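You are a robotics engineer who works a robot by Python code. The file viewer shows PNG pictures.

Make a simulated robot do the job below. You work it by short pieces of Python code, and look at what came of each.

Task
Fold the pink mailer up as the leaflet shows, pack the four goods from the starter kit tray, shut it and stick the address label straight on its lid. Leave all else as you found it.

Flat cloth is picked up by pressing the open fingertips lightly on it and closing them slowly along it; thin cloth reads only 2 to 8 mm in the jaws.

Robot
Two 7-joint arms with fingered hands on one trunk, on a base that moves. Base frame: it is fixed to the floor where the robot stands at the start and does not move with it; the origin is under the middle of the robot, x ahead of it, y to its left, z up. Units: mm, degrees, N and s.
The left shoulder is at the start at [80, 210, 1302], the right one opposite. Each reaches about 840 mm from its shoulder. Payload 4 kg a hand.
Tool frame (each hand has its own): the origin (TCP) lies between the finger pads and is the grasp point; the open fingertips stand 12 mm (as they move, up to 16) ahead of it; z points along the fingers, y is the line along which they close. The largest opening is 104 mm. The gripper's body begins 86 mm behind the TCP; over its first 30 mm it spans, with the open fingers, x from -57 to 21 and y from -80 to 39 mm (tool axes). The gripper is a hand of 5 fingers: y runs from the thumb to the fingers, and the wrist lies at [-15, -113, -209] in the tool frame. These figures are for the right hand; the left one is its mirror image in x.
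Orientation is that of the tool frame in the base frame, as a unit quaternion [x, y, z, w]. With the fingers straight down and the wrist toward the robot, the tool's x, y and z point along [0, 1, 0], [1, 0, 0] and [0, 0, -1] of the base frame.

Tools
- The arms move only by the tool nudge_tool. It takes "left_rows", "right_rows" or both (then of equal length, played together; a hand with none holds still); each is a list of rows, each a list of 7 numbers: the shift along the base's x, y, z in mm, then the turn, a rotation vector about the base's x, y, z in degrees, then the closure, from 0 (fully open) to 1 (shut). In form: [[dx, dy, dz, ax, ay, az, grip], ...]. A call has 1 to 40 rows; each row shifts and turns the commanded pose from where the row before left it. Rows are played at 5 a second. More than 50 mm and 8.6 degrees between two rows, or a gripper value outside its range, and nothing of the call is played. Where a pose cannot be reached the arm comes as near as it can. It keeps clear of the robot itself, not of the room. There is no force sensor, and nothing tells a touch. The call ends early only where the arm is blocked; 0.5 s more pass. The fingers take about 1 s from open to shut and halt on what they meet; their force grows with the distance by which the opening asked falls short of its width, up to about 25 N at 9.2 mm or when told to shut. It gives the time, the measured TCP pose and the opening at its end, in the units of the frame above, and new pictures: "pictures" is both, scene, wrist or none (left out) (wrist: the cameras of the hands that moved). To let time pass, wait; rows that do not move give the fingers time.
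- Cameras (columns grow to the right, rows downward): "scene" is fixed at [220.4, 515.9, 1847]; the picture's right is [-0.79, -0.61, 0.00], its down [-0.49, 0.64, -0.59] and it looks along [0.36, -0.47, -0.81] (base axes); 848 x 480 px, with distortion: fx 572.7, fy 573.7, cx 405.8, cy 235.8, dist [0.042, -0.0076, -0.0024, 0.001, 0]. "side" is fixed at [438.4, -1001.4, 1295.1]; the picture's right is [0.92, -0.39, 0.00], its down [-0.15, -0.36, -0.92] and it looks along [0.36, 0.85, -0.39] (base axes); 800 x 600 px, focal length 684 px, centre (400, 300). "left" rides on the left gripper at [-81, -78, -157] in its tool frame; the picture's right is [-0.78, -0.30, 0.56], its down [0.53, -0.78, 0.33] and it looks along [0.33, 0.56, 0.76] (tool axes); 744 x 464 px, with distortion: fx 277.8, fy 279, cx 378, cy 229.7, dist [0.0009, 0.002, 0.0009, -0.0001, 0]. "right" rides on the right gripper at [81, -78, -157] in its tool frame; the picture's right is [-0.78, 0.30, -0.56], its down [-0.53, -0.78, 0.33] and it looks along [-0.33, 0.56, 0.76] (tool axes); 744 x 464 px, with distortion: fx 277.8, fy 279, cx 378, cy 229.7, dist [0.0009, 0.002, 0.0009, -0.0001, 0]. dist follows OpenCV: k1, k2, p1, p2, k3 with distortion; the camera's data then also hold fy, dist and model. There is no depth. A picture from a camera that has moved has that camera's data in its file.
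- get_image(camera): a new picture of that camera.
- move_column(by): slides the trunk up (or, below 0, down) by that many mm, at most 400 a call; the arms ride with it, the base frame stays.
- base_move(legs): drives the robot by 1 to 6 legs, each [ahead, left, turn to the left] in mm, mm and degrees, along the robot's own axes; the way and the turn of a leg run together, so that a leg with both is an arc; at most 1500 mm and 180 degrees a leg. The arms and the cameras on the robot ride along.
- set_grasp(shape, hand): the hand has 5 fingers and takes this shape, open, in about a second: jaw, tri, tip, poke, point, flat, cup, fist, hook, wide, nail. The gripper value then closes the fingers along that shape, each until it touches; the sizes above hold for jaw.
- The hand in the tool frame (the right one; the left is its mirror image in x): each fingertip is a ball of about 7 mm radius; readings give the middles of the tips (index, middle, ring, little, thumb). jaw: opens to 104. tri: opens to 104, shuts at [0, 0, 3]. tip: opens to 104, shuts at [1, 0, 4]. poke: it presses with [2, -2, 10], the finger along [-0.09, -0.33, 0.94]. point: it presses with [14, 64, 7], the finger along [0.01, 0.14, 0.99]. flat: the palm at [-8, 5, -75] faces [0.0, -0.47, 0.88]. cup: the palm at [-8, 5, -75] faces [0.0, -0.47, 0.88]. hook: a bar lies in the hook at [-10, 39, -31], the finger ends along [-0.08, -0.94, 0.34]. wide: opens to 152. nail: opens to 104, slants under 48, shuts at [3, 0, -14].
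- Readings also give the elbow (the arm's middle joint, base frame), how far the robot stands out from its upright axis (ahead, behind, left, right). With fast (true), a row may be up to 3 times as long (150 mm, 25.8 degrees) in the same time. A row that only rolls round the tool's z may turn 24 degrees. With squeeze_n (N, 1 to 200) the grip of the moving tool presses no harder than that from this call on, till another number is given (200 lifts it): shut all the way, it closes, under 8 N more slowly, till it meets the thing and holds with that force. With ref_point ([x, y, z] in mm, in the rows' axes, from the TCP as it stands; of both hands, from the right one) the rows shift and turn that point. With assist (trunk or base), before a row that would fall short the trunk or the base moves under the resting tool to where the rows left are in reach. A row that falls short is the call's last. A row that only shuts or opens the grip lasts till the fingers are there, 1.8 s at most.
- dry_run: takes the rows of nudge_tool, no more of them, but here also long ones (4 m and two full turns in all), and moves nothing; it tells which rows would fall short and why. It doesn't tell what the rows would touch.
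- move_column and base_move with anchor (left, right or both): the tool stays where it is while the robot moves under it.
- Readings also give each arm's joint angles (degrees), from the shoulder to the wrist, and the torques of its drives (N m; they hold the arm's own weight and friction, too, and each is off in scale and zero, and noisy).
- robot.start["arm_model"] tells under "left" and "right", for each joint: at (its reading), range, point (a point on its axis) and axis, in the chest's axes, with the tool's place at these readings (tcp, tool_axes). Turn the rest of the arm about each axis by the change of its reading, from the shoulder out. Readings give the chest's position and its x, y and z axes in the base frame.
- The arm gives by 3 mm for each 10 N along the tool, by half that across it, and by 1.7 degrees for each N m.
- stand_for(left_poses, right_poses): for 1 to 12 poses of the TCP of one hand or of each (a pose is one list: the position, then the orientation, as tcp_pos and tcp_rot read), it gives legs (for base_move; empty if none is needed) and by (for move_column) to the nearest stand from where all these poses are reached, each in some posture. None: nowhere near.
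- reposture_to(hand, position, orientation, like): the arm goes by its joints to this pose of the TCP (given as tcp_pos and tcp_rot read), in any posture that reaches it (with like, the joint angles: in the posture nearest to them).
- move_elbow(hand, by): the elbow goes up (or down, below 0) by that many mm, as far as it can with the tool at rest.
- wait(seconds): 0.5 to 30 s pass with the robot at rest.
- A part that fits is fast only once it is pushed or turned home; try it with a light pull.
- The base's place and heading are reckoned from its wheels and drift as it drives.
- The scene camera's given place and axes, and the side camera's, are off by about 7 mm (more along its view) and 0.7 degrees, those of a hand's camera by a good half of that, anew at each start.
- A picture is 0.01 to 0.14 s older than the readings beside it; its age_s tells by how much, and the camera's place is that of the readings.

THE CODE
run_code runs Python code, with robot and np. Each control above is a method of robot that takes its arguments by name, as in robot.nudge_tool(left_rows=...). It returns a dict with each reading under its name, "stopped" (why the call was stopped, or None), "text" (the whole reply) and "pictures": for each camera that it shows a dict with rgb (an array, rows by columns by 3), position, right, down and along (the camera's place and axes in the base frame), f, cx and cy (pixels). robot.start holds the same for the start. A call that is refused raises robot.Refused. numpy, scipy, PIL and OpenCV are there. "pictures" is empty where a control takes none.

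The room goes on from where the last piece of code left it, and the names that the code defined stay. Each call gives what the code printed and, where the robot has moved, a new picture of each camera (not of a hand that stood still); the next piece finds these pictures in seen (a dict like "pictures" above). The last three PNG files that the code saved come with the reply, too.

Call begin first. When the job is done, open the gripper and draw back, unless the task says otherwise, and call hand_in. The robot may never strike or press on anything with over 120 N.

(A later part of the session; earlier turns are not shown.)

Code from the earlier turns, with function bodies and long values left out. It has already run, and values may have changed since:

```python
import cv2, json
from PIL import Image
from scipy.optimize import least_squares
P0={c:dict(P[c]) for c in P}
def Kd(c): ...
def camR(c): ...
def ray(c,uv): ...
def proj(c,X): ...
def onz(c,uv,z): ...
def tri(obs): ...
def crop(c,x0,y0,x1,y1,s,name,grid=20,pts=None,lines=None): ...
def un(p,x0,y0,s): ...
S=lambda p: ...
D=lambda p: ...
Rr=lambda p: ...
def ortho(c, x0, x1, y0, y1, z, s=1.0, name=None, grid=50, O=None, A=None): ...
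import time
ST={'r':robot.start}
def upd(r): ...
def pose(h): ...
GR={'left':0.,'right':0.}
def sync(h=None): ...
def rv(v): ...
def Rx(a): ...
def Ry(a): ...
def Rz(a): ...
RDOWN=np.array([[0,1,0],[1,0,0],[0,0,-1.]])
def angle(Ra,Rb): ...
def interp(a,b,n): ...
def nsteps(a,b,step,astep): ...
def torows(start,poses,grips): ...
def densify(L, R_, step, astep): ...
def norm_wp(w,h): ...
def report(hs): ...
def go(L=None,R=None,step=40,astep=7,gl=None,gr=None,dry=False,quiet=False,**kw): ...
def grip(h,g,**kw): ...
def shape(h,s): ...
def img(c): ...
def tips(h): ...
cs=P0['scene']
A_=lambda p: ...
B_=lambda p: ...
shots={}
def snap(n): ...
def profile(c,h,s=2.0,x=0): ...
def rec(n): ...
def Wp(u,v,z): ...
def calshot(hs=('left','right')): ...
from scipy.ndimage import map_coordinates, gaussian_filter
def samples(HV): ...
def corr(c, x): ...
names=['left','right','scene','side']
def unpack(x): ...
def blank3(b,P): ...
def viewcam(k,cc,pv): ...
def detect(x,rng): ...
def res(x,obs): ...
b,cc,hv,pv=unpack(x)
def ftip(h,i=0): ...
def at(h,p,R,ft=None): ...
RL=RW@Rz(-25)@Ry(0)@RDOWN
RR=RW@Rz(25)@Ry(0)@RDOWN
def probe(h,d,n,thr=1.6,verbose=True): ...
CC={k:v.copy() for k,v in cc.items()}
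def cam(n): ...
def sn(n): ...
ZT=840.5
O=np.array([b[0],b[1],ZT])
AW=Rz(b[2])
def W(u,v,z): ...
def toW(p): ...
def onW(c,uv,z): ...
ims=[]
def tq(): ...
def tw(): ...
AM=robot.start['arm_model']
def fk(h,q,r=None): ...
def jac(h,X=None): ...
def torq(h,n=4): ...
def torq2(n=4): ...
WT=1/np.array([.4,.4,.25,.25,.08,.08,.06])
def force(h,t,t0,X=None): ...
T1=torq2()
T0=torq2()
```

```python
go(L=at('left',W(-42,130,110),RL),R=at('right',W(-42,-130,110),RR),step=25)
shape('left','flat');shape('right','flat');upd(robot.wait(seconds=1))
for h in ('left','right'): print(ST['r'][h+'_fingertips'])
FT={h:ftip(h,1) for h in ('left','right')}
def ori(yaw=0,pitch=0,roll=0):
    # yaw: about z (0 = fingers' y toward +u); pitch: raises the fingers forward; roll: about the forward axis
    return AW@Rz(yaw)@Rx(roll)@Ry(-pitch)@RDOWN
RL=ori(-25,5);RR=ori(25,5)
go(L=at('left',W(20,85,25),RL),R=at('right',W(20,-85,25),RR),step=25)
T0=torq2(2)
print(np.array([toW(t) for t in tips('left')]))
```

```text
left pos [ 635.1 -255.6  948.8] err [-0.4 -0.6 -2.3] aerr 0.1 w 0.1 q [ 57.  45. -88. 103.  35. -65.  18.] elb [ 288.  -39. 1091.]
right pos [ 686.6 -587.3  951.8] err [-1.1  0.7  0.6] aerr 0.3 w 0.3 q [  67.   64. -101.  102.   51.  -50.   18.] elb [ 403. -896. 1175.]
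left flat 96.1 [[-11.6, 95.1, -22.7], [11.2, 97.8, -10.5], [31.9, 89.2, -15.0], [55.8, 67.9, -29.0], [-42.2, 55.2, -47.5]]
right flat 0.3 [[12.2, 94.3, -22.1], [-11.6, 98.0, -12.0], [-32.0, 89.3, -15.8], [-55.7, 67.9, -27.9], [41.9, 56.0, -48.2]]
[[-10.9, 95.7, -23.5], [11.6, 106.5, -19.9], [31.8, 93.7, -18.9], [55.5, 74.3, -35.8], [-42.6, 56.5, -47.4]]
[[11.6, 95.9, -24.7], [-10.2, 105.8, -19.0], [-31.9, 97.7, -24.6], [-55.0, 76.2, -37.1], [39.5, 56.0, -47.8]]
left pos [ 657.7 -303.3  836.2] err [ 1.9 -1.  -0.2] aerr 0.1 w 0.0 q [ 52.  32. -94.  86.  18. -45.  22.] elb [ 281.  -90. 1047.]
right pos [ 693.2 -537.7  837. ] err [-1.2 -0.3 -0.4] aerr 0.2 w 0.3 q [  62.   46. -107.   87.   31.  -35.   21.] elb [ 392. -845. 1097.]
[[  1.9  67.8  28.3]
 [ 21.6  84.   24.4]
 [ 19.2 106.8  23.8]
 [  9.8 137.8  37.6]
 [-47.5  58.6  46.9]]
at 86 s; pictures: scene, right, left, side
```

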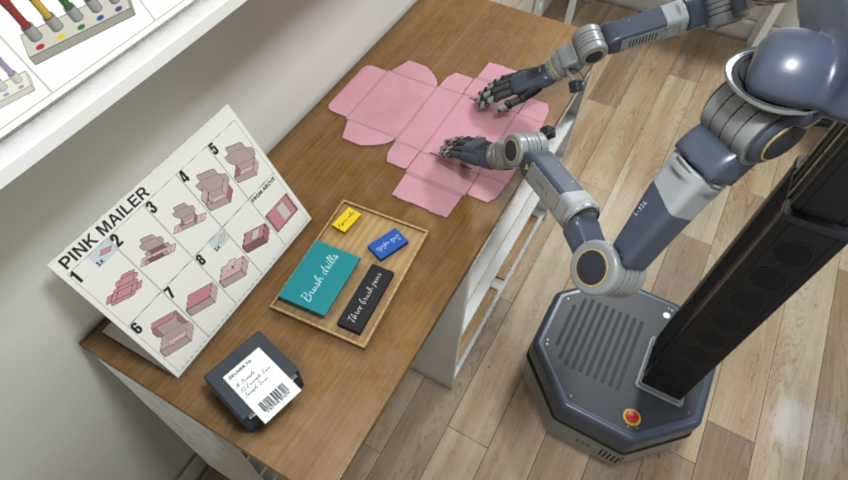

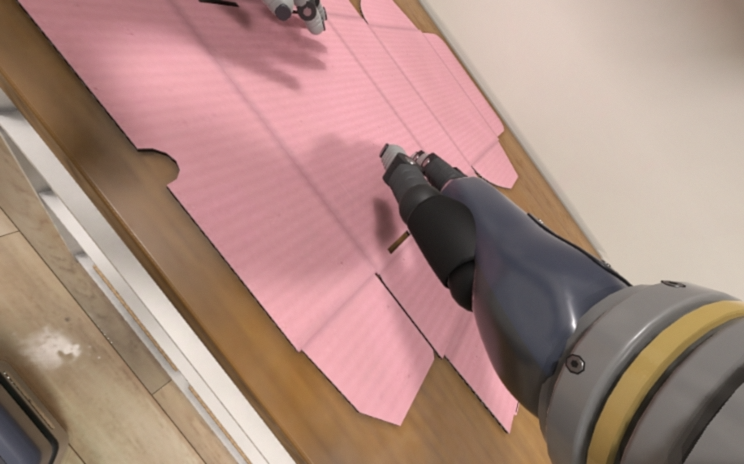

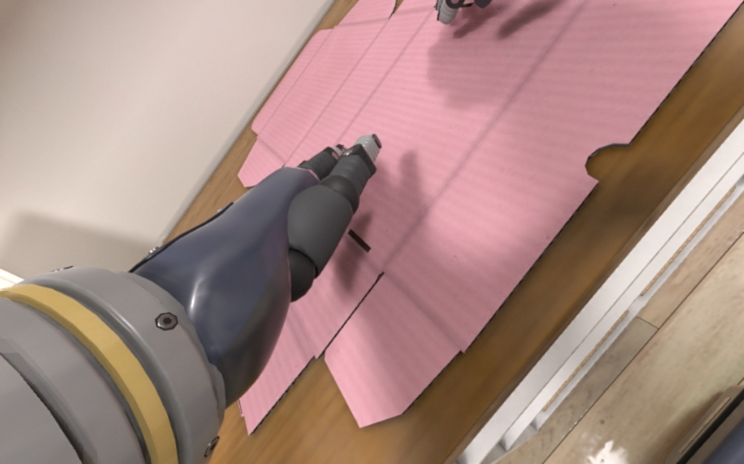

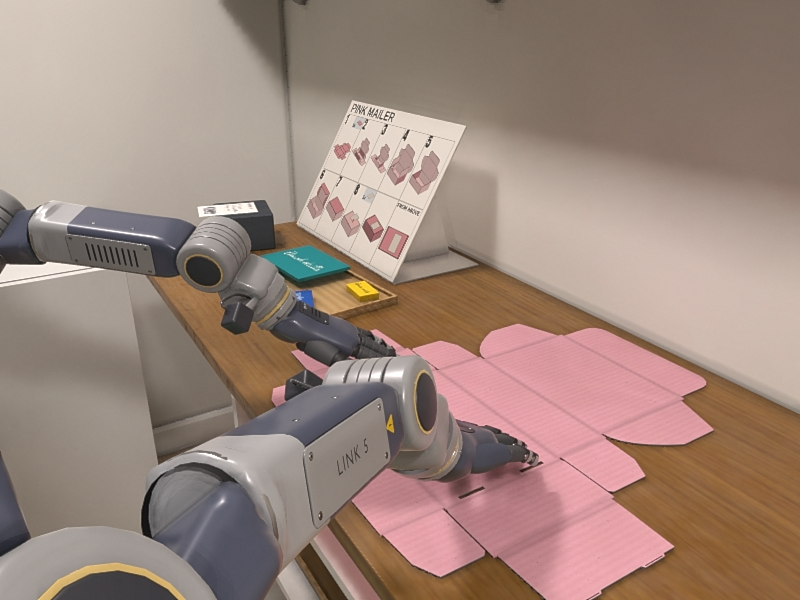

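```python
def F2(n=2):
    T=torq2(n);print('F',{h:force(h,T[h],T0[h],tips(h)[1]) for h in T})
go(L=at('left',W(20,85,3),RL),R=at('right',W(20,-85,3),RR),step=6)
F2()
go(L=at('left',W(0,85,3),RL),R=at('right',W(0,-85,3),RR),step=5)
F2()
print(np.array([toW(t) for t in tips('left')]))
```

```text
left pos [ 656.4 -303.4  816.8] err [ 0.6 -1.1  2.4] aerr 0.8 w 0.0 q [ 52.  30. -95.  83.  16. -40.  21.] elb [ 274.  -96. 1043.]
right pos [ 692.3 -538.   817.9] err [-2.1 -0.6  2.5] aerr 0.6 w 0.3 q [  62.   44. -108.   83.   30.  -32.   20.] elb [ 391. -838. 1088.]
F {'left': array([-1.8,  0.1, -2.2]), 'right': array([ 0.1,  0.2, -2.4])}
left pos [ 638.9 -306.9  816.6] err [ 2.8 -1.4  2.2] aerr 0.8 w 0.0 q [  60.   28. -100.   87.   13.  -41.   21.] elb [ 254.  -99. 1038.]
right pos [ 674.7 -539.9  818. ] err [0.1 0.6 2.6] aerr 0.9 w 0.3 q [  67.   42. -111.   87.   26.  -33.   20.] elb [ 369. -841. 1086.]
F {'left': array([-2.4, -0.5, -3.9]), 'right': array([-1.3,  1.2, -3.9])}
[[-17.7  67.3  10.7]
 [  1.5  83.3   7.4]
 [  2.9 106.5   9.9]
 [-10.  137.4  19.7]
 [-67.4  58.2  28.5]]
at 90 s; pictures: scene, right, left, side
```

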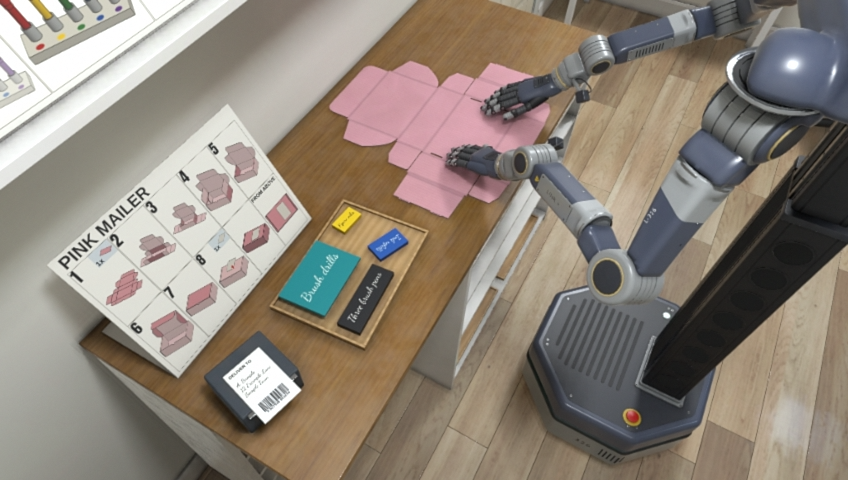

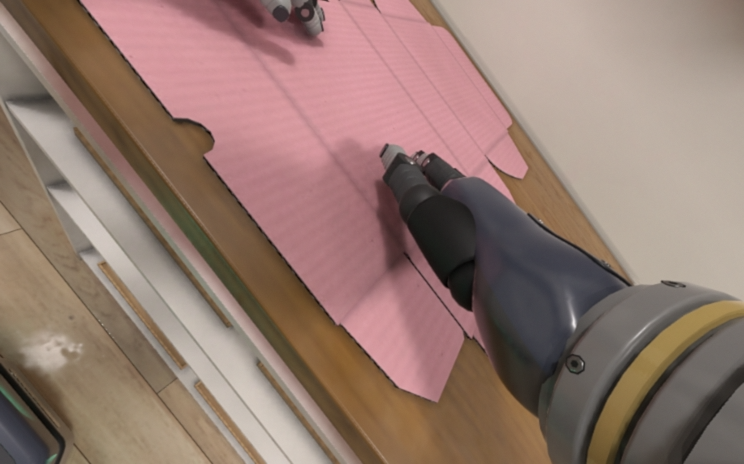

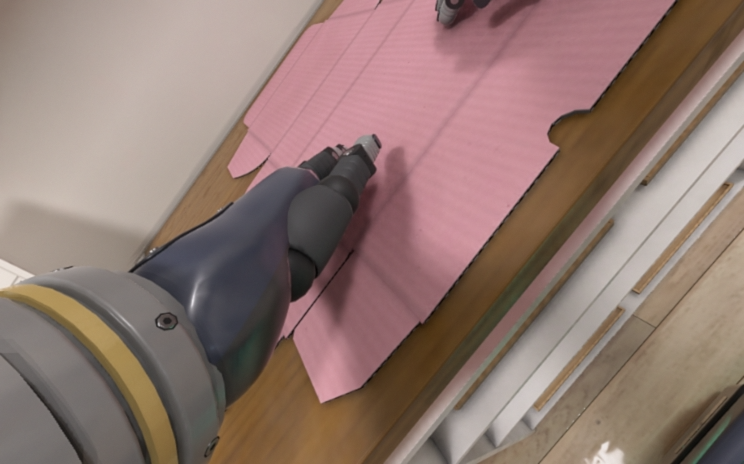

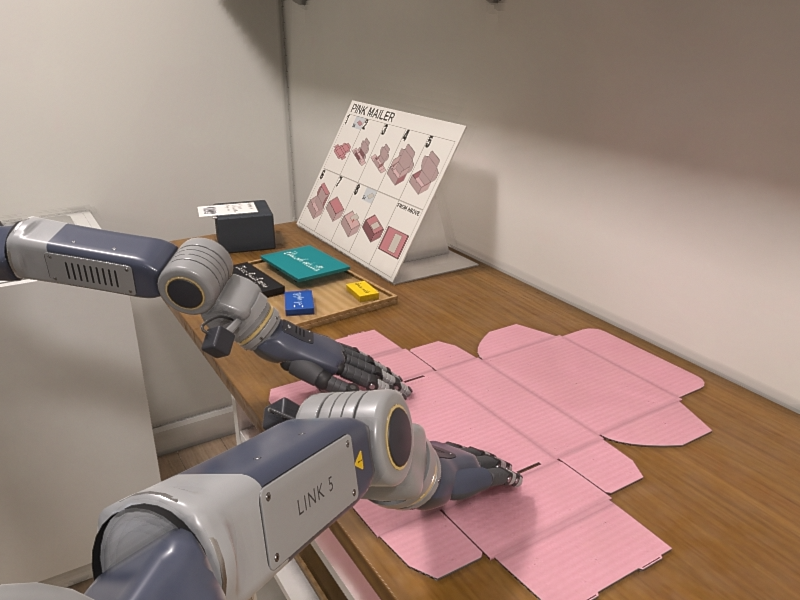

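```python
go(L=at('left',W(0,85,35),RL),R=at('right',W(0,-85,35),RR),step=10,quiet=True)
RL=ori(-5,0);RR=ori(5,0)
go(L=at('left',W(95,225,35),RL),R=at('right',W(95,-225,35),RR),step=25,quiet=True)
T0=torq2(2)
go(L=at('left',W(95,225,3),RL),R=at('right',W(95,-225,3),RR),step=6)
F2()
go(L=at('left',W(55,225,3),RL),R=at('right',W(55,-225,3),RR),step=4)
F2()
for h in ('left','right'): print(np.array([toW(t) for t in tips(h)])[:3])
```

```text
left pos [ 705.1 -189.8  823. ] err [-0.9 -0.9 -0.6] aerr 0.4 w 0.0 q [ 46.  37. -81.  73.  20. -48.  29.] elb [ 306.  -85. 1060.]
right pos [ 776.5 -630.1  823.9] err [-0.5 -0.1 -0.6] aerr 0.2 w 0.3 q [ 55.  50. -95.  70.  36. -39.  26.] elb [ 424. -837. 1111.]
F {'left': array([-1. , -0. , -2.6]), 'right': array([-0.2,  0.2, -1. ])}
left pos [ 668.1 -194.7  824.1] err [1.6 0.5 0.5] aerr 0.4 w 0.0 q [ 57.  31. -86.  82.  15. -50.  28.] elb [ 267.  -89. 1046.]
right pos [ 736.1 -636.1  825. ] err [-1.4  0.2  0.5] aerr 0.4 w 0.3 q [ 64.  46. -99.  79.  30. -41.  27.] elb [ 387. -847. 1096.]
F {'left': array([-2.9, -0.6, -2.2]), 'right': array([-1.3,  0.7, -1.8])}
[[ 43.5 202.7   9.9]
 [ 56.  223.4   3.8]
 [ 49.6 246.6   8.8]]
[[  41.8 -203.8    9.9]
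 [  53.9 -225.5    4. ]
 [  47.3 -246.9    9.9]]
at 101 s; pictures: scene, right, left, side
```

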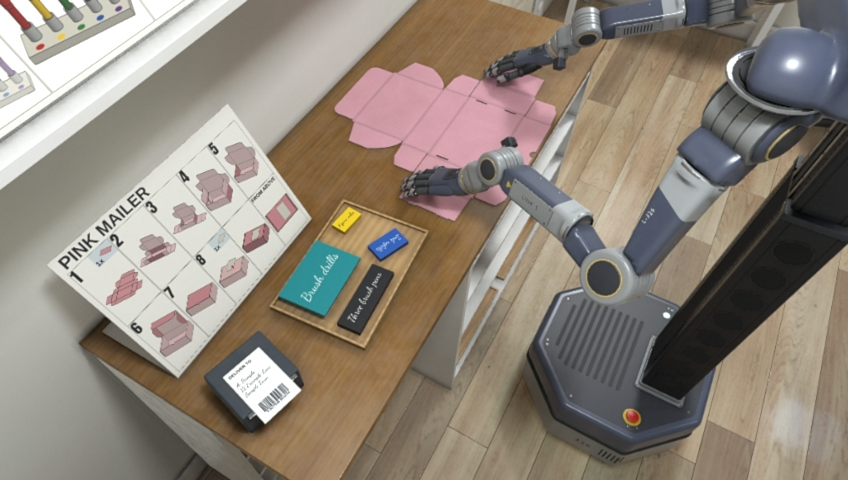

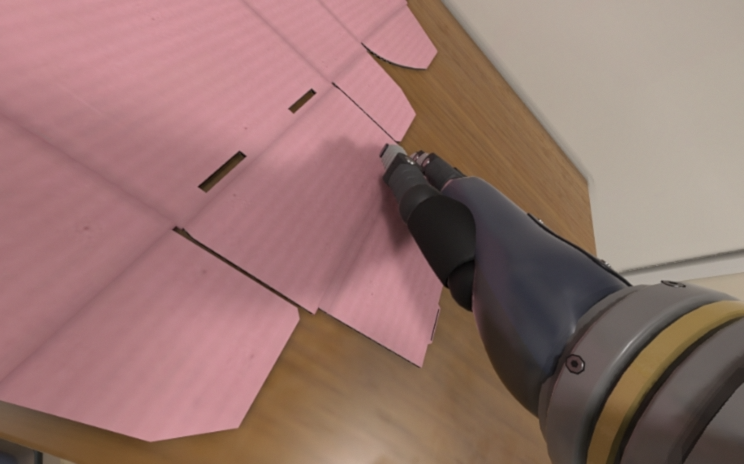

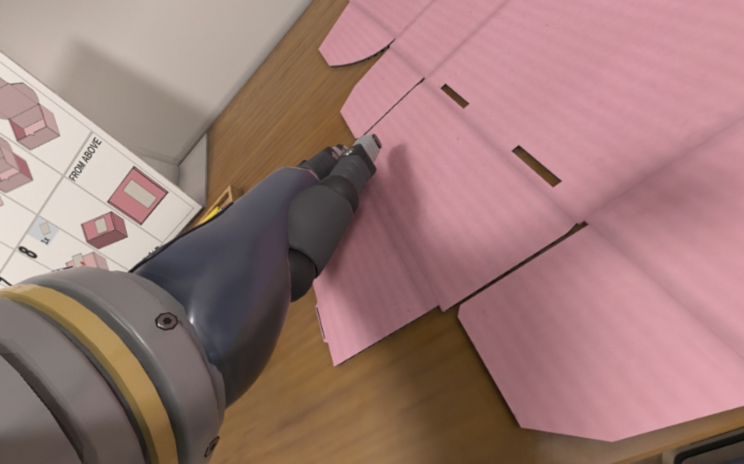

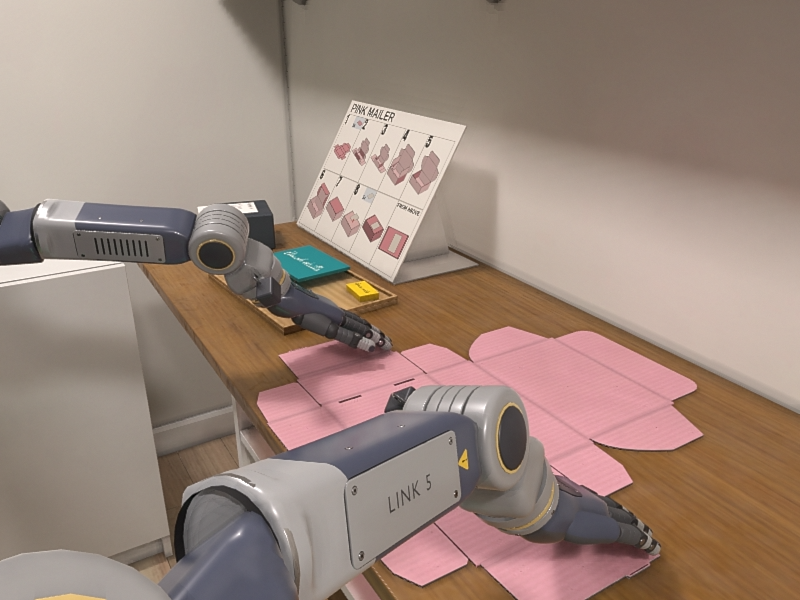

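```python
go(L=at('left',W(23,225,3),RL),R=at('right',W(23,-225,3),RR),step=4,quiet=True)
go(L=at('left',W(28,225,20),RL),R=at('right',W(28,-225,20),RR),step=6,quiet=True)
go(L=at('left',W(28,250,170),ori(-30,5)),R=at('right',W(28,-250,170),ori(30,5)),step=30)
# jointed model: name -> (parent, hinge point(u,v), axis(u,v), polygon, angle key)
PAN={}
def mir(P,s): return np.array(P,float)*[1,s]
PAN['base']=(None,None,None,np.array([[-72.5,-113.5],[-72.5,113.5],[72.5,113.5],[72.5,-113.5]]))
PAN['F']=('base',(-72.5,0),(0,1),np.array([[-72.5,-112],[-144.4,-112],[-144.4,-10],[-137,-7],[-134.4,0],[-137,7],[-144.4,10],[-144.4,112],[-72.5,112]]))
PAN['B']=('base',(72.5,0),(0,-1),np.array([[72.5,-112],[144,-112],[144,112],[72.5,112]]))
PAN['lid']=('B',(144,0),(0,-1),np.array([[144,-104],[287,-104],[287,104],[144,104]]))
PAN['tuck']=('lid',(287,0),(0,-1),np.array([[287,-99.5],[333,-99.5],[346,-94],[351.6,-81],[351.6,81],[346,94],[333,99.5],[287,99.5]]))
for n,s in (('L',1),('R',-1)):
    PAN['eF'+n]=('F',(0,112*s),(s,0),mir([[-76,112],[-142.5,112],[-139.4,156.5],[-127,181],[-79,181],[-76,177]],s))
    PAN['eB'+n]=('B',(0,112*s),(s,0),mir([[76,112],[142,112],[139,156.5],[126.5,181],[79,181],[76,177]],s))
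    PAN['w'+n]=('lid',(0,104*s),(s,0),mir([[146,104],[148,116],[157,131],[178,149],[205,165.9],[258.7,165.9],[280.5,104]],s))
    PAN['o'+n]=('base',(0,113.5*s),(s,0),mir([[-74.8,113.5],[-74.8,186],[74.8,186],[74.8,113.5]],s))
    PAN['s'+n]=('o'+n,(0,186*s),(s,0),mir([[-71,186],[-70.7,192.5],[70.7,192.5],[71,186]],s))
    PAN['i'+n]=('s'+n,(0,192.5*s),(s,0),mir([[-70.7,192.5],[-68,261.3],[-52,261.3],[-52,264],[-25,264],[-25,261.3],[25,261.3],[25,264],[52,264],[52,261.3],[68,261.3],[70.7,192.5]],s))
BOX={k:0. for k in PAN if k!='base'};BOX.update(u=-52.,v=0.,yaw=0.,z=1.,pitch=0.,roll=0.)
def frames(B=None):
    B=B or BOX;T={}
    for k,(par,p,a,poly) in PAN.items():
        if par is None: T[k]=(AW@Rz(B['yaw'])@Ry(B['pitch'])@Rx(B['roll']),W(B['u'],B['v'],B['z']))
        else:
            R,t=T[par];p=np.array([*p,0.]);Q=rv(np.array([*a,0.])*B[k]);T[k]=(R@Q,t+R@(p-Q@p))
    return T
def ppt(k,u,v,n=0,B=None):
    R,t=frames(B)[k];return R@np.array([u,v,n],float)+t
def outl(B=None,keys=None):
    T=frames(B);out={}
    for k in (keys or PAN):
        P=PAN[k][3];P=np.vstack([P,P[:1]]);out[k]=np.c_[P,np.zeros(len(P))]@T[k][0].T+T[k][1]
    return out
def dense(L,st=6):
    return np.vstack([np.linspace(a,b,max(2,int(np.linalg.norm(b-a)/st))) for a,b in zip(L[:-1],L[1:])])
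def overlay(c,B=None,s=1.6,box=None,keys=None,extra=None):
    H,Wd=c['rgb'].shape[:2];x0,y0,x1,y1=box or (0,0,Wd,H)
    im=cv2.resize(c['rgb'][y0:y1,x0:x1],None,fx=s,fy=s,interpolation=cv2.INTER_CUBIC).copy()
    Ls=list(outl(B,keys).values())+(extra or [])
    for L in Ls:
        X=dense(L,4);X=X[(X-c['position'])@c['along']>25]
        if len(X)==0: continue
        for q in proj(c,X):
            if abs(q).max()<3000: cv2.circle(im,(int(round((q[0]-x0+.5)*s-.5)),int(round((q[1]-y0+.5)*s-.5))),1,(0,200,0),-1)
    return im
def save(im,n='a.png'): Image.fromarray(im).save(n)
def hcat(ims):
    h=max(i.shape[0] for i in ims);return np.hstack([np.pad(i,((0,h-i.shape[0]),(0,0),(0,0))) for i in ims])
CS={n:cam(n) for n in names}
save(hcat([overlay(CS['left'],s=1.5,box=(300,0,744,464)),overlay(CS['right'],s=1.5,box=(0,0,444,464))]))
```

```text
left pos [ 641.3 -129.7  980.7] err [ 1.6 -0.5 -0.7] aerr 0.3 w 0.0 q [ 74.  54. -85.  97.  63. -57. -12.] elb [ 232.    5. 1126.]
right pos [ 729.2 -707.4  981.8] err [-3.7 -0.5 -0.6] aerr 0.2 w 0.3 q [ 78.  72. -96.  89.  88. -44. -25.] elb [ 363. -929. 1209.]
at 107 s; pictures: scene, right, left, side, a.png
```

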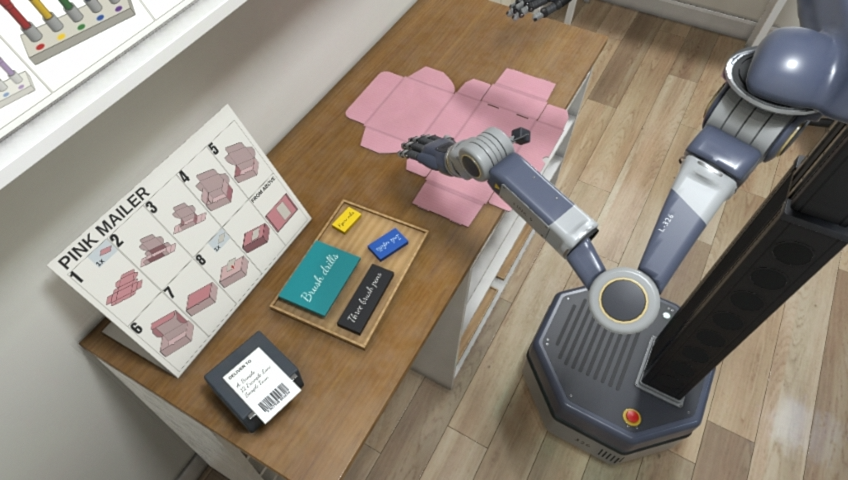

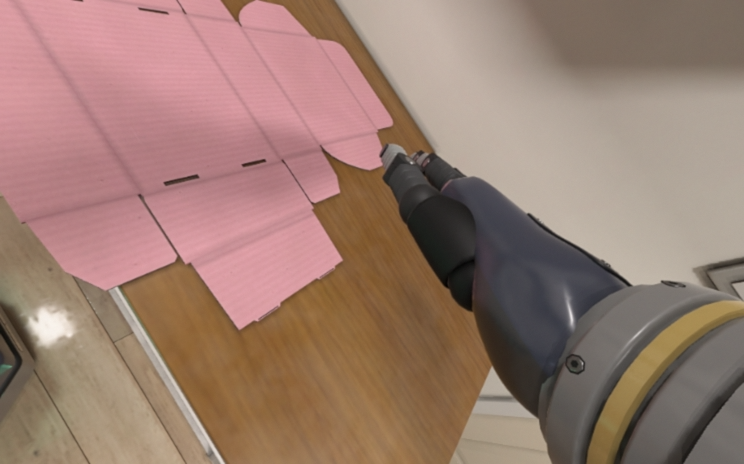

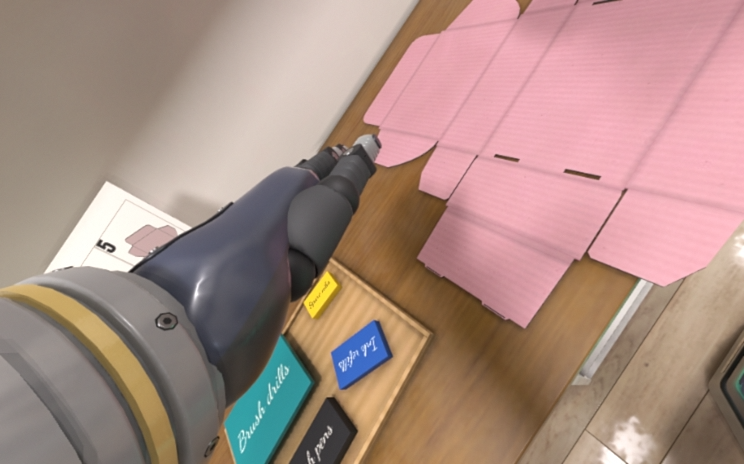

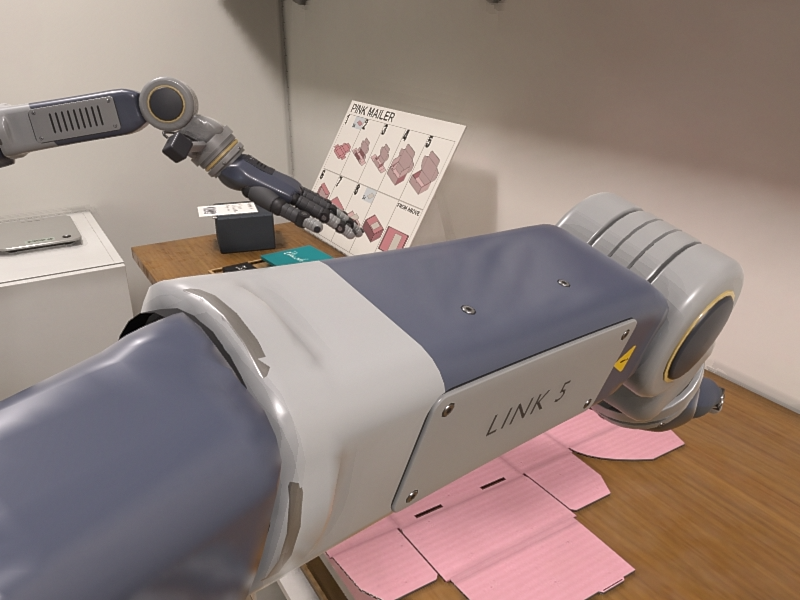

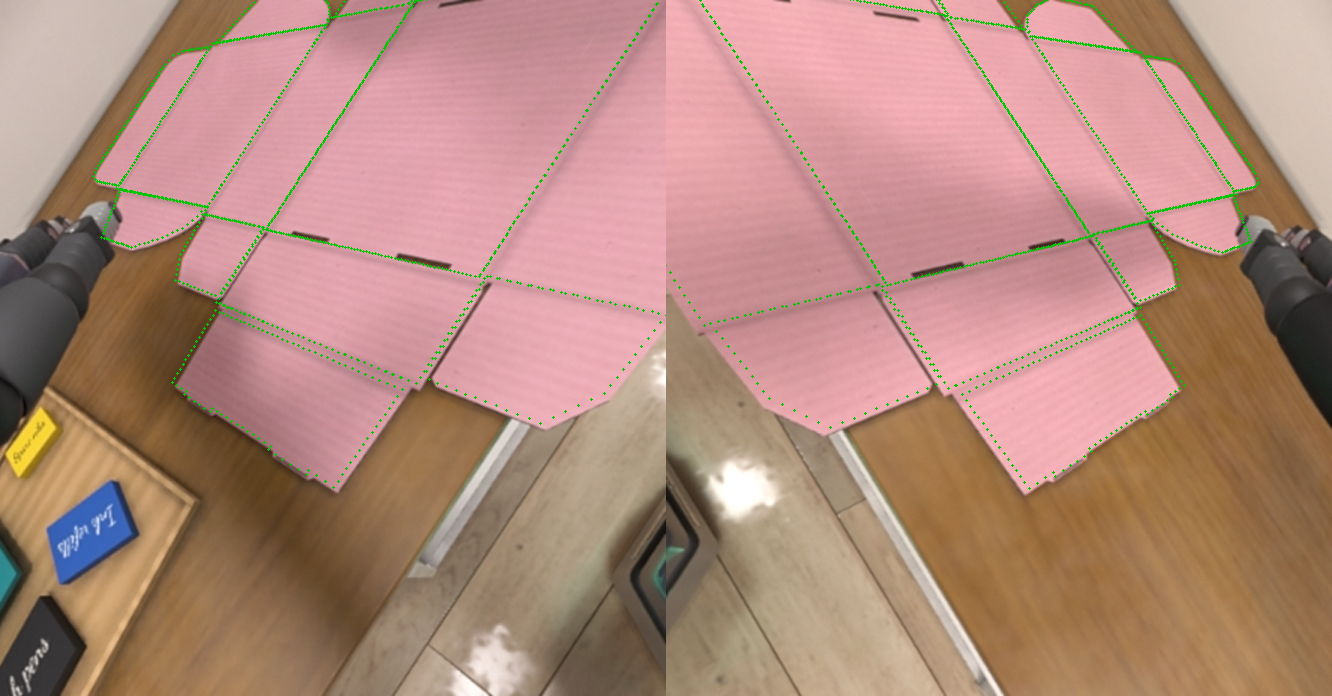

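```python
BOX['u']=-56.
def Bp(u,v,z): return W(BOX['u'],BOX['v'],0)+AW@Rz(BOX['yaw'])@np.array([u,v,z],float)
def toB(p): return (np.array(p,float)-W(BOX['u'],BOX['v'],0))@(AW@Rz(BOX['yaw']))
def ob(yaw=0,pitch=0,roll=0): return ori(yaw+BOX['yaw'],pitch,roll)
def shape(h,s,g=None):
    upd(robot.set_grasp(shape=s,hand=h));GR[h]=0.
    if g is not None: upd(robot.nudge_tool(**{h+'_rows':[[0,0,0,0,0,0,g]]}));GR[h]=g
    upd(robot.wait(seconds=1));FT[h]=ftip(h);SH[h]=s
    print(h,s,ST['r'][h+'_width'],ST['r'][h+'_fingertips'])
SH={}
shape('left','point');shape('right','point')
RL=ob(-65,0);RR=ob(30,45)
go(L=[at('left',Bp(-10,60,120),RL),at('left',Bp(-10,35,30),RL),at('left',Bp(-10,35,30),RL)],R=[at('right',Bp(-190,-80,100),RR),at('right',Bp(-175,-45,20),RR),at('right',Bp(-165,-40,-22),RR)],dry=True)
```

```text
left point 0.0 [[-13.8, 63.0, -0.3], [9.3, -6.9, -57.2], [25.2, -10.2, -63.2], [37.6, -10.2, -67.8], [-17.9, 30.3, -26.8]]
right point 0.3 [[13.4, 62.9, -0.3], [-10.1, -7.1, -57.3], [-23.4, -10.5, -62.9], [-37.0, -8.9, -67.1], [18.2, 31.5, -26.4]]
every row is in reach
left fingertips at the last pose, as now bent (base frame): [[682.0, -383.0, 871.0], [662.0, -312.0, 928.0], [673.0, -300.0, 934.0], [683.0, -294.0, 938.0], [661.0, -358.0, 898.0]]
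right fingertips at the last pose, as now bent (base frame): [[539.0, -480.0, 819.0], [484.0, -555.0, 810.0], [488.0, -570.0, 812.0], [494.0, -582.0, 815.0], [504.0, -503.0, 815.0]]
at 110 s; pictures: scene, side
```

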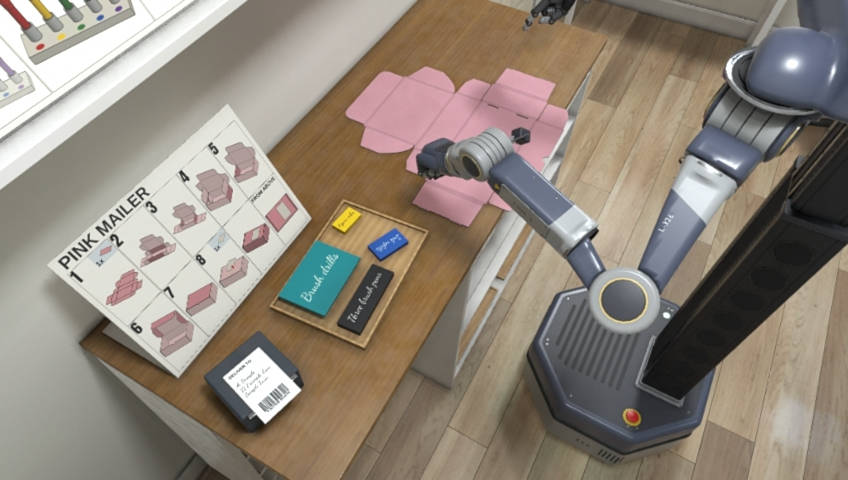

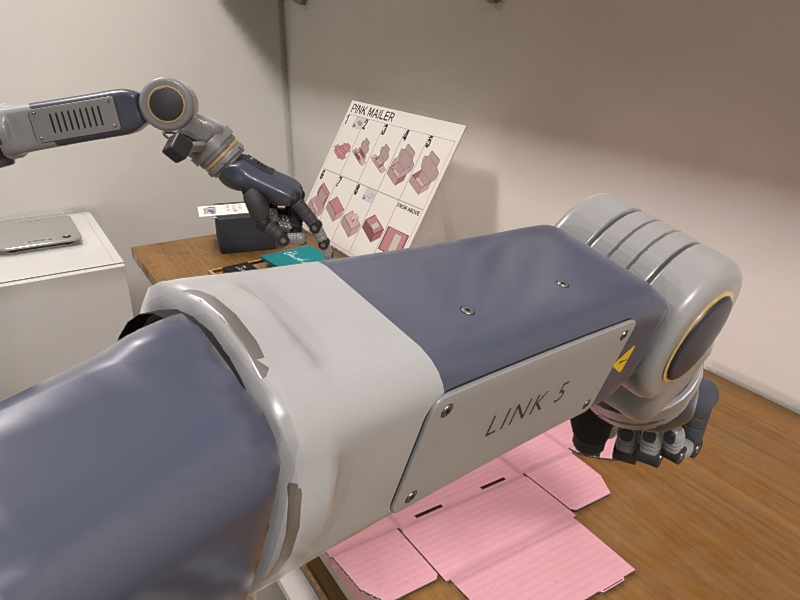

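```python
import io,contextlib
class Halt(Exception): pass
def mv(L=None,R=None,quiet=True,check=True,**kw):
    if check:
        f=io.StringIO()
        with contextlib.redirect_stdout(f): t=go(L,R,dry=True,**{k:v for k,v in kw.items() if k in('step','astep','gl','gr')})
        if not t.startswith('every row is in reach'):
            print(t[:900]);raise Halt('not in reach')
    if not go(L,R,quiet=quiet,**kw): raise Halt('stopped')
def tb(i=0): print('tips(B) L',toB(tips('left')[i]),'R',toB(tips('right')[i]))
mv(L=[at('left',Bp(-10,60,120),RL),at('left',Bp(-10,35,30),RL),at('left',Bp(-10,35,30),RL)],R=[at('right',Bp(-190,-80,100),RR),at('right',Bp(-175,-45,20),RR),at('right',Bp(-165,-40,-22),RR)],step=30,quiet=False)
T0=torq2(2)
mv(L=at('left',Bp(-10,35,2),RL),R=at('right',Bp(-131,-35,-22),RR),step=6)
def F2(n=2,i=0):
    T=torq2(n);print('F',{h:force(h,T[h],T0[h],tips(h)[i]) for h in T})
F2();tb()
```

```text
left pos [ 660.1 -322.2  869.9] err [ 1.7  0.7 -0.3] aerr 0.1 w 0.0 q [ 40.  50. -89.  76.  70. -50. -34.] elb [ 356.  -55. 1108.]
right pos [ 513.6 -519.9  772.5] err [-1.4 -0.4 -1.3] aerr 0.3 w 0.3 q [  73.  -29.  -10.   71.   78.  -84. -138.] elb [ 209. -506. 1050.]
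F {'left': array([ 0.4, -0.8, -7. ]), 'right': array([0.3, 0.1, 0.1])}
tips(B) L [-10.1  33.6   7.5] R [-131.4  -35.1  -21.7]
at 120 s; pictures: scene, right, left, side
```

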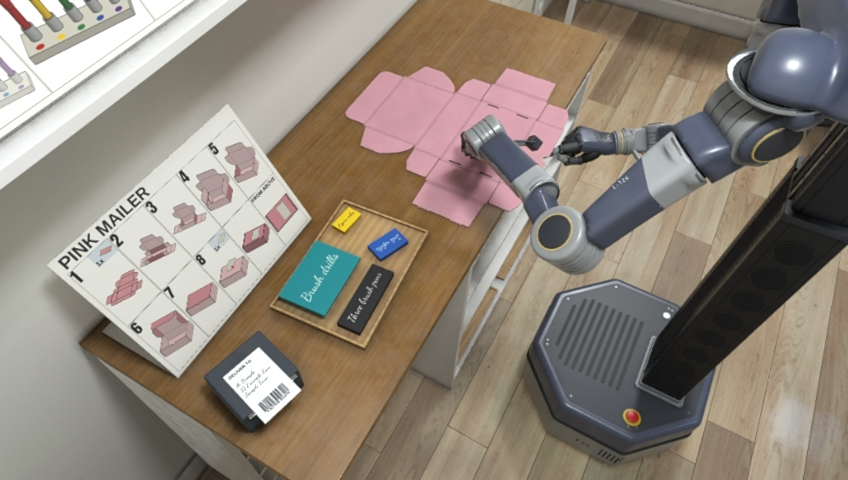

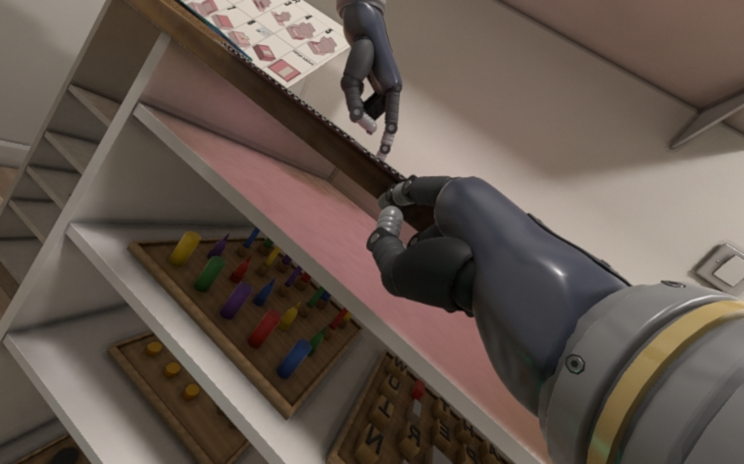

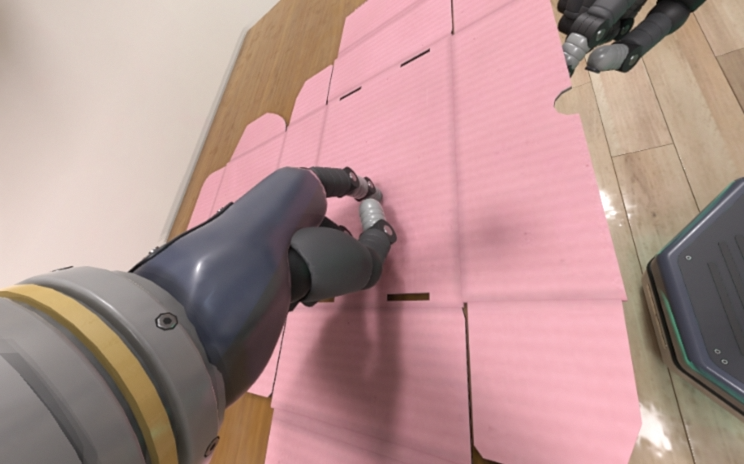

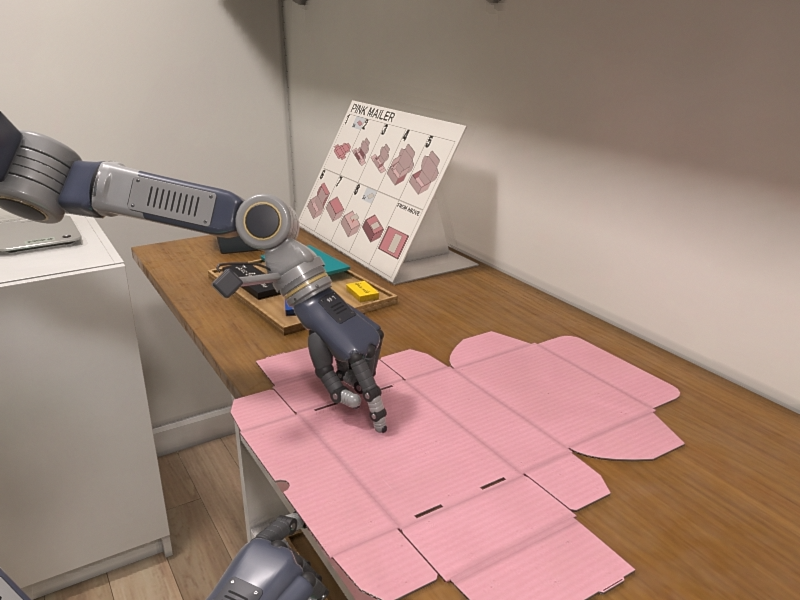

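```python
def arcF(th,v,r=57,off=9):
    t=np.radians(th);return Bp(-72.5-r*np.cos(t)-off*np.sin(t),v,1+r*np.sin(t)-off*np.cos(t))
mv(R=[at('right',arcF(t,-35),RR) for t in range(0,46,5)],step=6)
F2();tb();c45=cam('side')
mv(R=[at('right',arcF(t,-35),RR) for t in range(50,91,5)],step=6)
F2();tb()
```

```text
F {'left': array([-1.3,  0.7, -9.7]), 'right': array([4.3, 1.4, 3.9])}
tips(B) L [-8.3 31.3 11.1] R [-121.6  -32.5   34.1]
F {'left': array([-3.6,  0.7, -7.3]), 'right': array([6.2, 1. , 2.5])}
tips(B) L [-8.7 35.6  7. ] R [-83.5 -32.4  59.7]
at 127 s; pictures: scene, right, left, side
```

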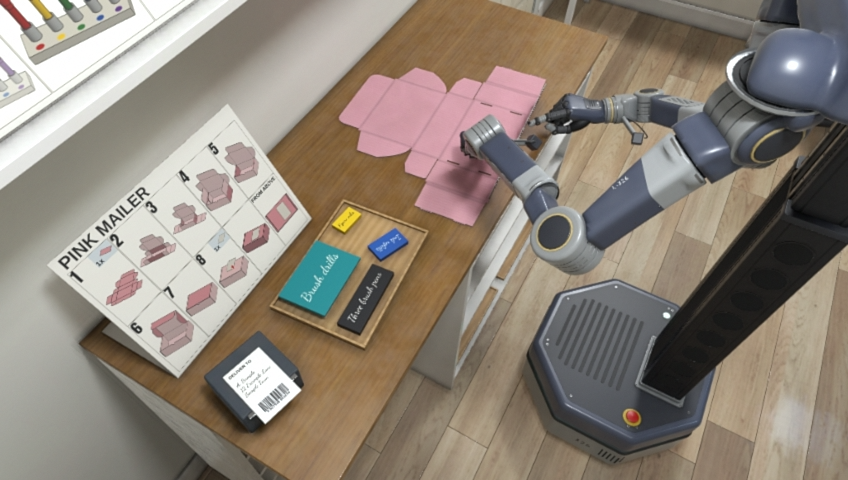

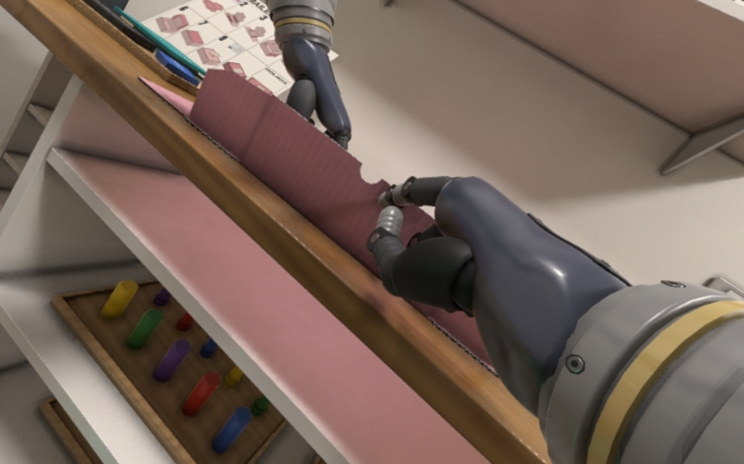

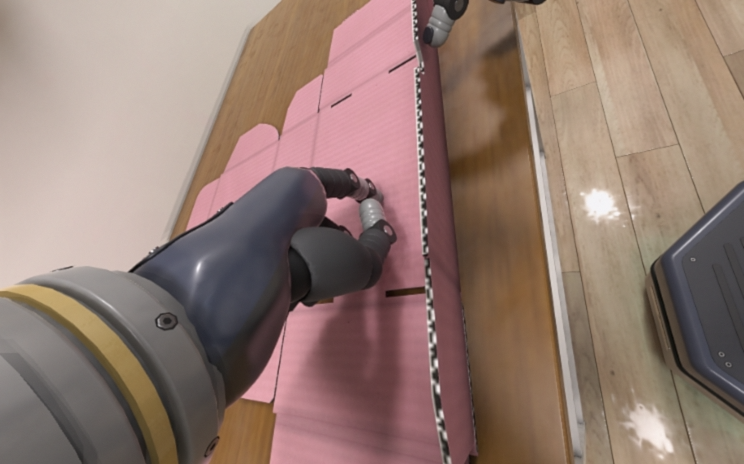

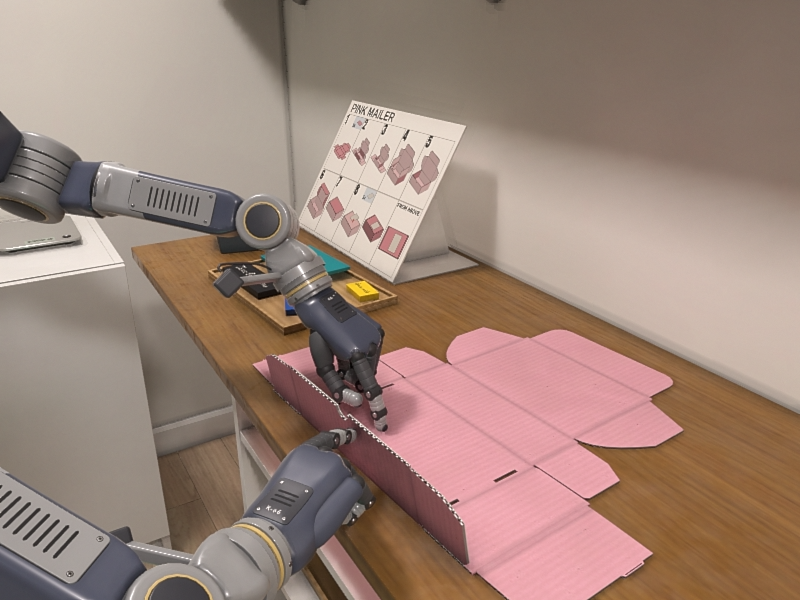

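```python
from scipy.ndimage import distance_transform_edt
def pinkmask(im):
    im=cv2.GaussianBlur(im,(0,0),.8).astype(float);r,g,b_=im[...,0],im[...,1],im[...,2]
    return (r>1.22*g)&(b_>.92*g)&(r>45)&(r>1.12*b_)
def edgemaps(c):
    if '_dt' not in c:
        im=cv2.GaussianBlur(c['rgb'],(0,0),.9);pm=pinkmask(c['rgb'])
        near=cv2.dilate(pm.astype('u1'),np.ones((5,5),'u1'))>0
        L=(np.log(im.astype('f4')+12)*90-220).clip(0,255).astype('u1')
        E=(cv2.Canny(L,22,50,L2gradient=True)>0)&near
        c['_dt']=distance_transform_edt(~E);c['_near']=cv2.dilate(pm.astype('u1'),np.ones((9,9),'u1'))>0
    return c['_dt'],c['_near']
def edgesamples(B,st=5):
    S=[]
    for k,(par,p,a,P) in PAN.items():
        Q=np.vstack([P,P[:1]])
        for p0,p1 in zip(Q[:-1],Q[1:]):
            skip=False
            for k2,(par2,hp,ha,P2) in PAN.items():
                if par2 is not None and (k2==k or par2==k):
                    nn=np.array([-ha[1],ha[0]])
                    if abs((p0-hp)@nn)<.6 and abs((p1-hp)@nn)<.6 and (k2==k or abs(B[k2])<25): skip=True
            if skip: continue
            n=max(1,int(np.linalg.norm(p1-p0)/st))
            for t in (np.arange(n)+.5)/n: S.append((k,p0+(p1-p0)*t))
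    return S
from matplotlib.path import Path as MPath
def visible(c,X,T,own):
    o=np.array(c['position']);vis=np.ones(len(X),bool)
    for k,(R,t) in T.items():
        ol=(o-t)@R;Xl=(X-t)@R;den=Xl[:,2]-ol[2];s=-ol[2]/np.where(abs(den)<1e-9,1e-9,den)
        H=ol[:2]+s[:,None]*(Xl[:,:2]-ol[:2]);d=np.linalg.norm(X-o,axis=1)
        vis&=~((s>0)&((1-s)*d>4)&(own!=k)&MPath(PAN[k][3]).contains_points(H))
    return vis
def fit(cs,keys,B=None,scales=(8,4,2,1.2),only=None,verbose=True):
    B=dict(B or BOX)
    for sc in scales:
        S=edgesamples(B);S=[s for s in S if only is None or s[0] in only]
        own=np.array([s[0] for s in S]);Pl=np.c_[np.array([s[1] for s in S]),np.zeros(len(S))]
        def world(Bx):
            T=frames(Bx);X=np.zeros((len(S),3))
            for k in set(own): m=own==k;X[m]=Pl[m]@T[k][0].T+T[k][1]
            return X,T
        X,T=world(B);sel=[]
        for c in cs:
            dt,near=edgemaps(c);ok=((X-c['position'])@c['along']>30);q=proj(c,np.where(ok[:,None],X,c['position']+c['along']*100))
            ok&=(q[:,0]>3)&(q[:,1]>3)&(q[:,0]<dt.shape[1]-4)&(q[:,1]<dt.shape[0]-4)&visible(c,X,T,own)
            qi=q.round().astype(int);ok[ok]&=(near if sc<5 else cv2.dilate(near.astype('u1'),np.ones((21,21),'u1'))>0)[qi[ok,1],qi[ok,0]];sel.append(np.where(ok)[0])
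        x0=np.array([B[k] for k in keys],float)
        def f(x):
            Bx=dict(B);Bx.update(zip(keys,x));X,_=world(Bx)
            return np.concatenate([map_coordinates(c['_dt'],proj(c,X[i]).T[::-1],order=1,mode='nearest') for c,i in zip(cs,sel) if len(i)]+[(x-x0)*.05])
        def J(x): return np.array([(f(x+e*.4)-f(x-e*.4))/.8 for e in np.eye(len(x))]).T
        s=least_squares(f,x0,jac=J,loss='cauchy',f_scale=sc,max_nfev=25);B.update(zip(keys,map(float,s.x)))
    if verbose: print({k:round(B[k],1) for k in keys},'med %.2f'%np.median(s.fun),[len(i) for i in sel])
    return B
def cams(*ns): return [cam(n) for n in (ns or names)]
cs=cams('left','side','scene');BOX.update(F=85,yaw=4,u=-50)
BOX=fit(cs,['u','v','yaw','F'])
mv(R=at('right',toW(tips('right')[0])*0+tips('right')[0]+AW@[-45,0,-10],RR),step=6)
cs=cams('left','side','scene');BOX['F']=65
BOX=fit(cs,['u','v','yaw','F'])
save(overlay(cs[1],s=2,box=(220,300,720,600)))
```

```text
Traceback (most recent call last):
  File "code27", line 28, in <module>
    from matplotlib.path import Path as MPath
ModuleNotFoundError: No module named 'matplotlib'
at 127 s; pictures: none, as the robot has not moved
```

```python
def inpoly(P,H):
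    x,y=H[:,0][:,None],H[:,1][:,None];a=P;b_=np.roll(P,-1,0)
    with np.errstate(all='ignore'):
        c=((a[:,1]>y)!=(b_[:,1]>y))&(x<(b_[:,0]-a[:,0])*(y-a[:,1])/(b_[:,1]-a[:,1])+a[:,0])
    return c.sum(1)%2==1
def visible(c,X,T,own):
    o=np.array(c['position']);vis=np.ones(len(X),bool)
    for k,(R,t) in T.items():
        ol=(o-t)@R;Xl=(X-t)@R;den=Xl[:,2]-ol[2];s=-ol[2]/np.where(abs(den)<1e-9,1e-9,den)
        H=ol[:2]+s[:,None]*(Xl[:,:2]-ol[:2]);d=np.linalg.norm(X-o,axis=1)
        vis&=~((s>0)&((1-s)*d>4)&(own!=k)&inpoly(PAN[k][3],H))
    return vis
def fit(cs,keys,B=None,scales=(8,4,2,1.2),only=None,verbose=True):
    B=dict(B or BOX)
    for sc in scales:
        S=edgesamples(B);S=[s for s in S if only is None or s[0] in only]
        own=np.array([s[0] for s in S]);Pl=np.c_[np.array([s[1] for s in S]),np.zeros(len(S))]
        def world(Bx):
            T=frames(Bx);X=np.zeros((len(S),3))
            for k in set(own): m=own==k;X[m]=Pl[m]@T[k][0].T+T[k][1]
            return X,T
        X,T=world(B);sel=[]
        for c in cs:
            dt,near=edgemaps(c);ok=((X-c['position'])@c['along']>30);q=proj(c,np.where(ok[:,None],X,c['position']+c['along']*100))
            ok&=(q[:,0]>3)&(q[:,1]>3)&(q[:,0]<dt.shape[1]-4)&(q[:,1]<dt.shape[0]-4)&visible(c,X,T,own)
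            qi=q.round().astype(int);ok[ok]&=(near if sc<5 else cv2.dilate(near.astype('u1'),np.ones((21,21),'u1'))>0)[qi[ok,1],qi[ok,0]];sel.append(np.where(ok)[0])
        x0=np.array([B[k] for k in keys],float)
        def f(x):
            Bx=dict(B);Bx.update(zip(keys,x+x0));X,_=world(Bx)
            return np.concatenate([map_coordinates(c['_dt'],proj(c,X[i]).T[::-1],order=1,mode='nearest') for c,i in zip(cs,sel) if len(i)]+[x*.05])
        def J(x): return np.array([(f(x+e*.3)-f(x-e*.3))/.6 for e in np.eye(len(x))]).T
        s=least_squares(f,x0*0,jac=J,loss='cauchy',f_scale=sc,max_nfev=30);B.update(zip(keys,map(float,s.x+x0)))
    if verbose: print({k:round(B[k],1) for k in keys},'med %.2f'%np.median(s.fun),[len(i) for i in sel])
    return B
def cams(*ns): return [cam(n) for n in (ns or names)]
cs=cams('left','side','scene');BOX.update(F=85,yaw=4,u=-50)
t_=time.time();BOX=fit(cs,['u','v','yaw','F']);print(time.time()-t_)
mv(R=at('right',tips('right')[0]+AW@[-45,0,-10],RR),step=6)
cs=cams('left','side','scene');BOX['F']=65
BOX=fit(cs,['u','v','yaw','F'])
save(overlay(cs[1],s=2,box=(220,300,720,600)))
```

```text
{'u': -40.9, 'v': -0.3, 'yaw': 3.9, 'F': 77.3} med 0.54 [260, 494, 489]
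1.4279625415802002
{'u': -41.6, 'v': -0.4, 'yaw': 3.9, 'F': 63.5} med 0.55 [238, 497, 480]
at 129 s; pictures: scene, right, left, side, a.png
```

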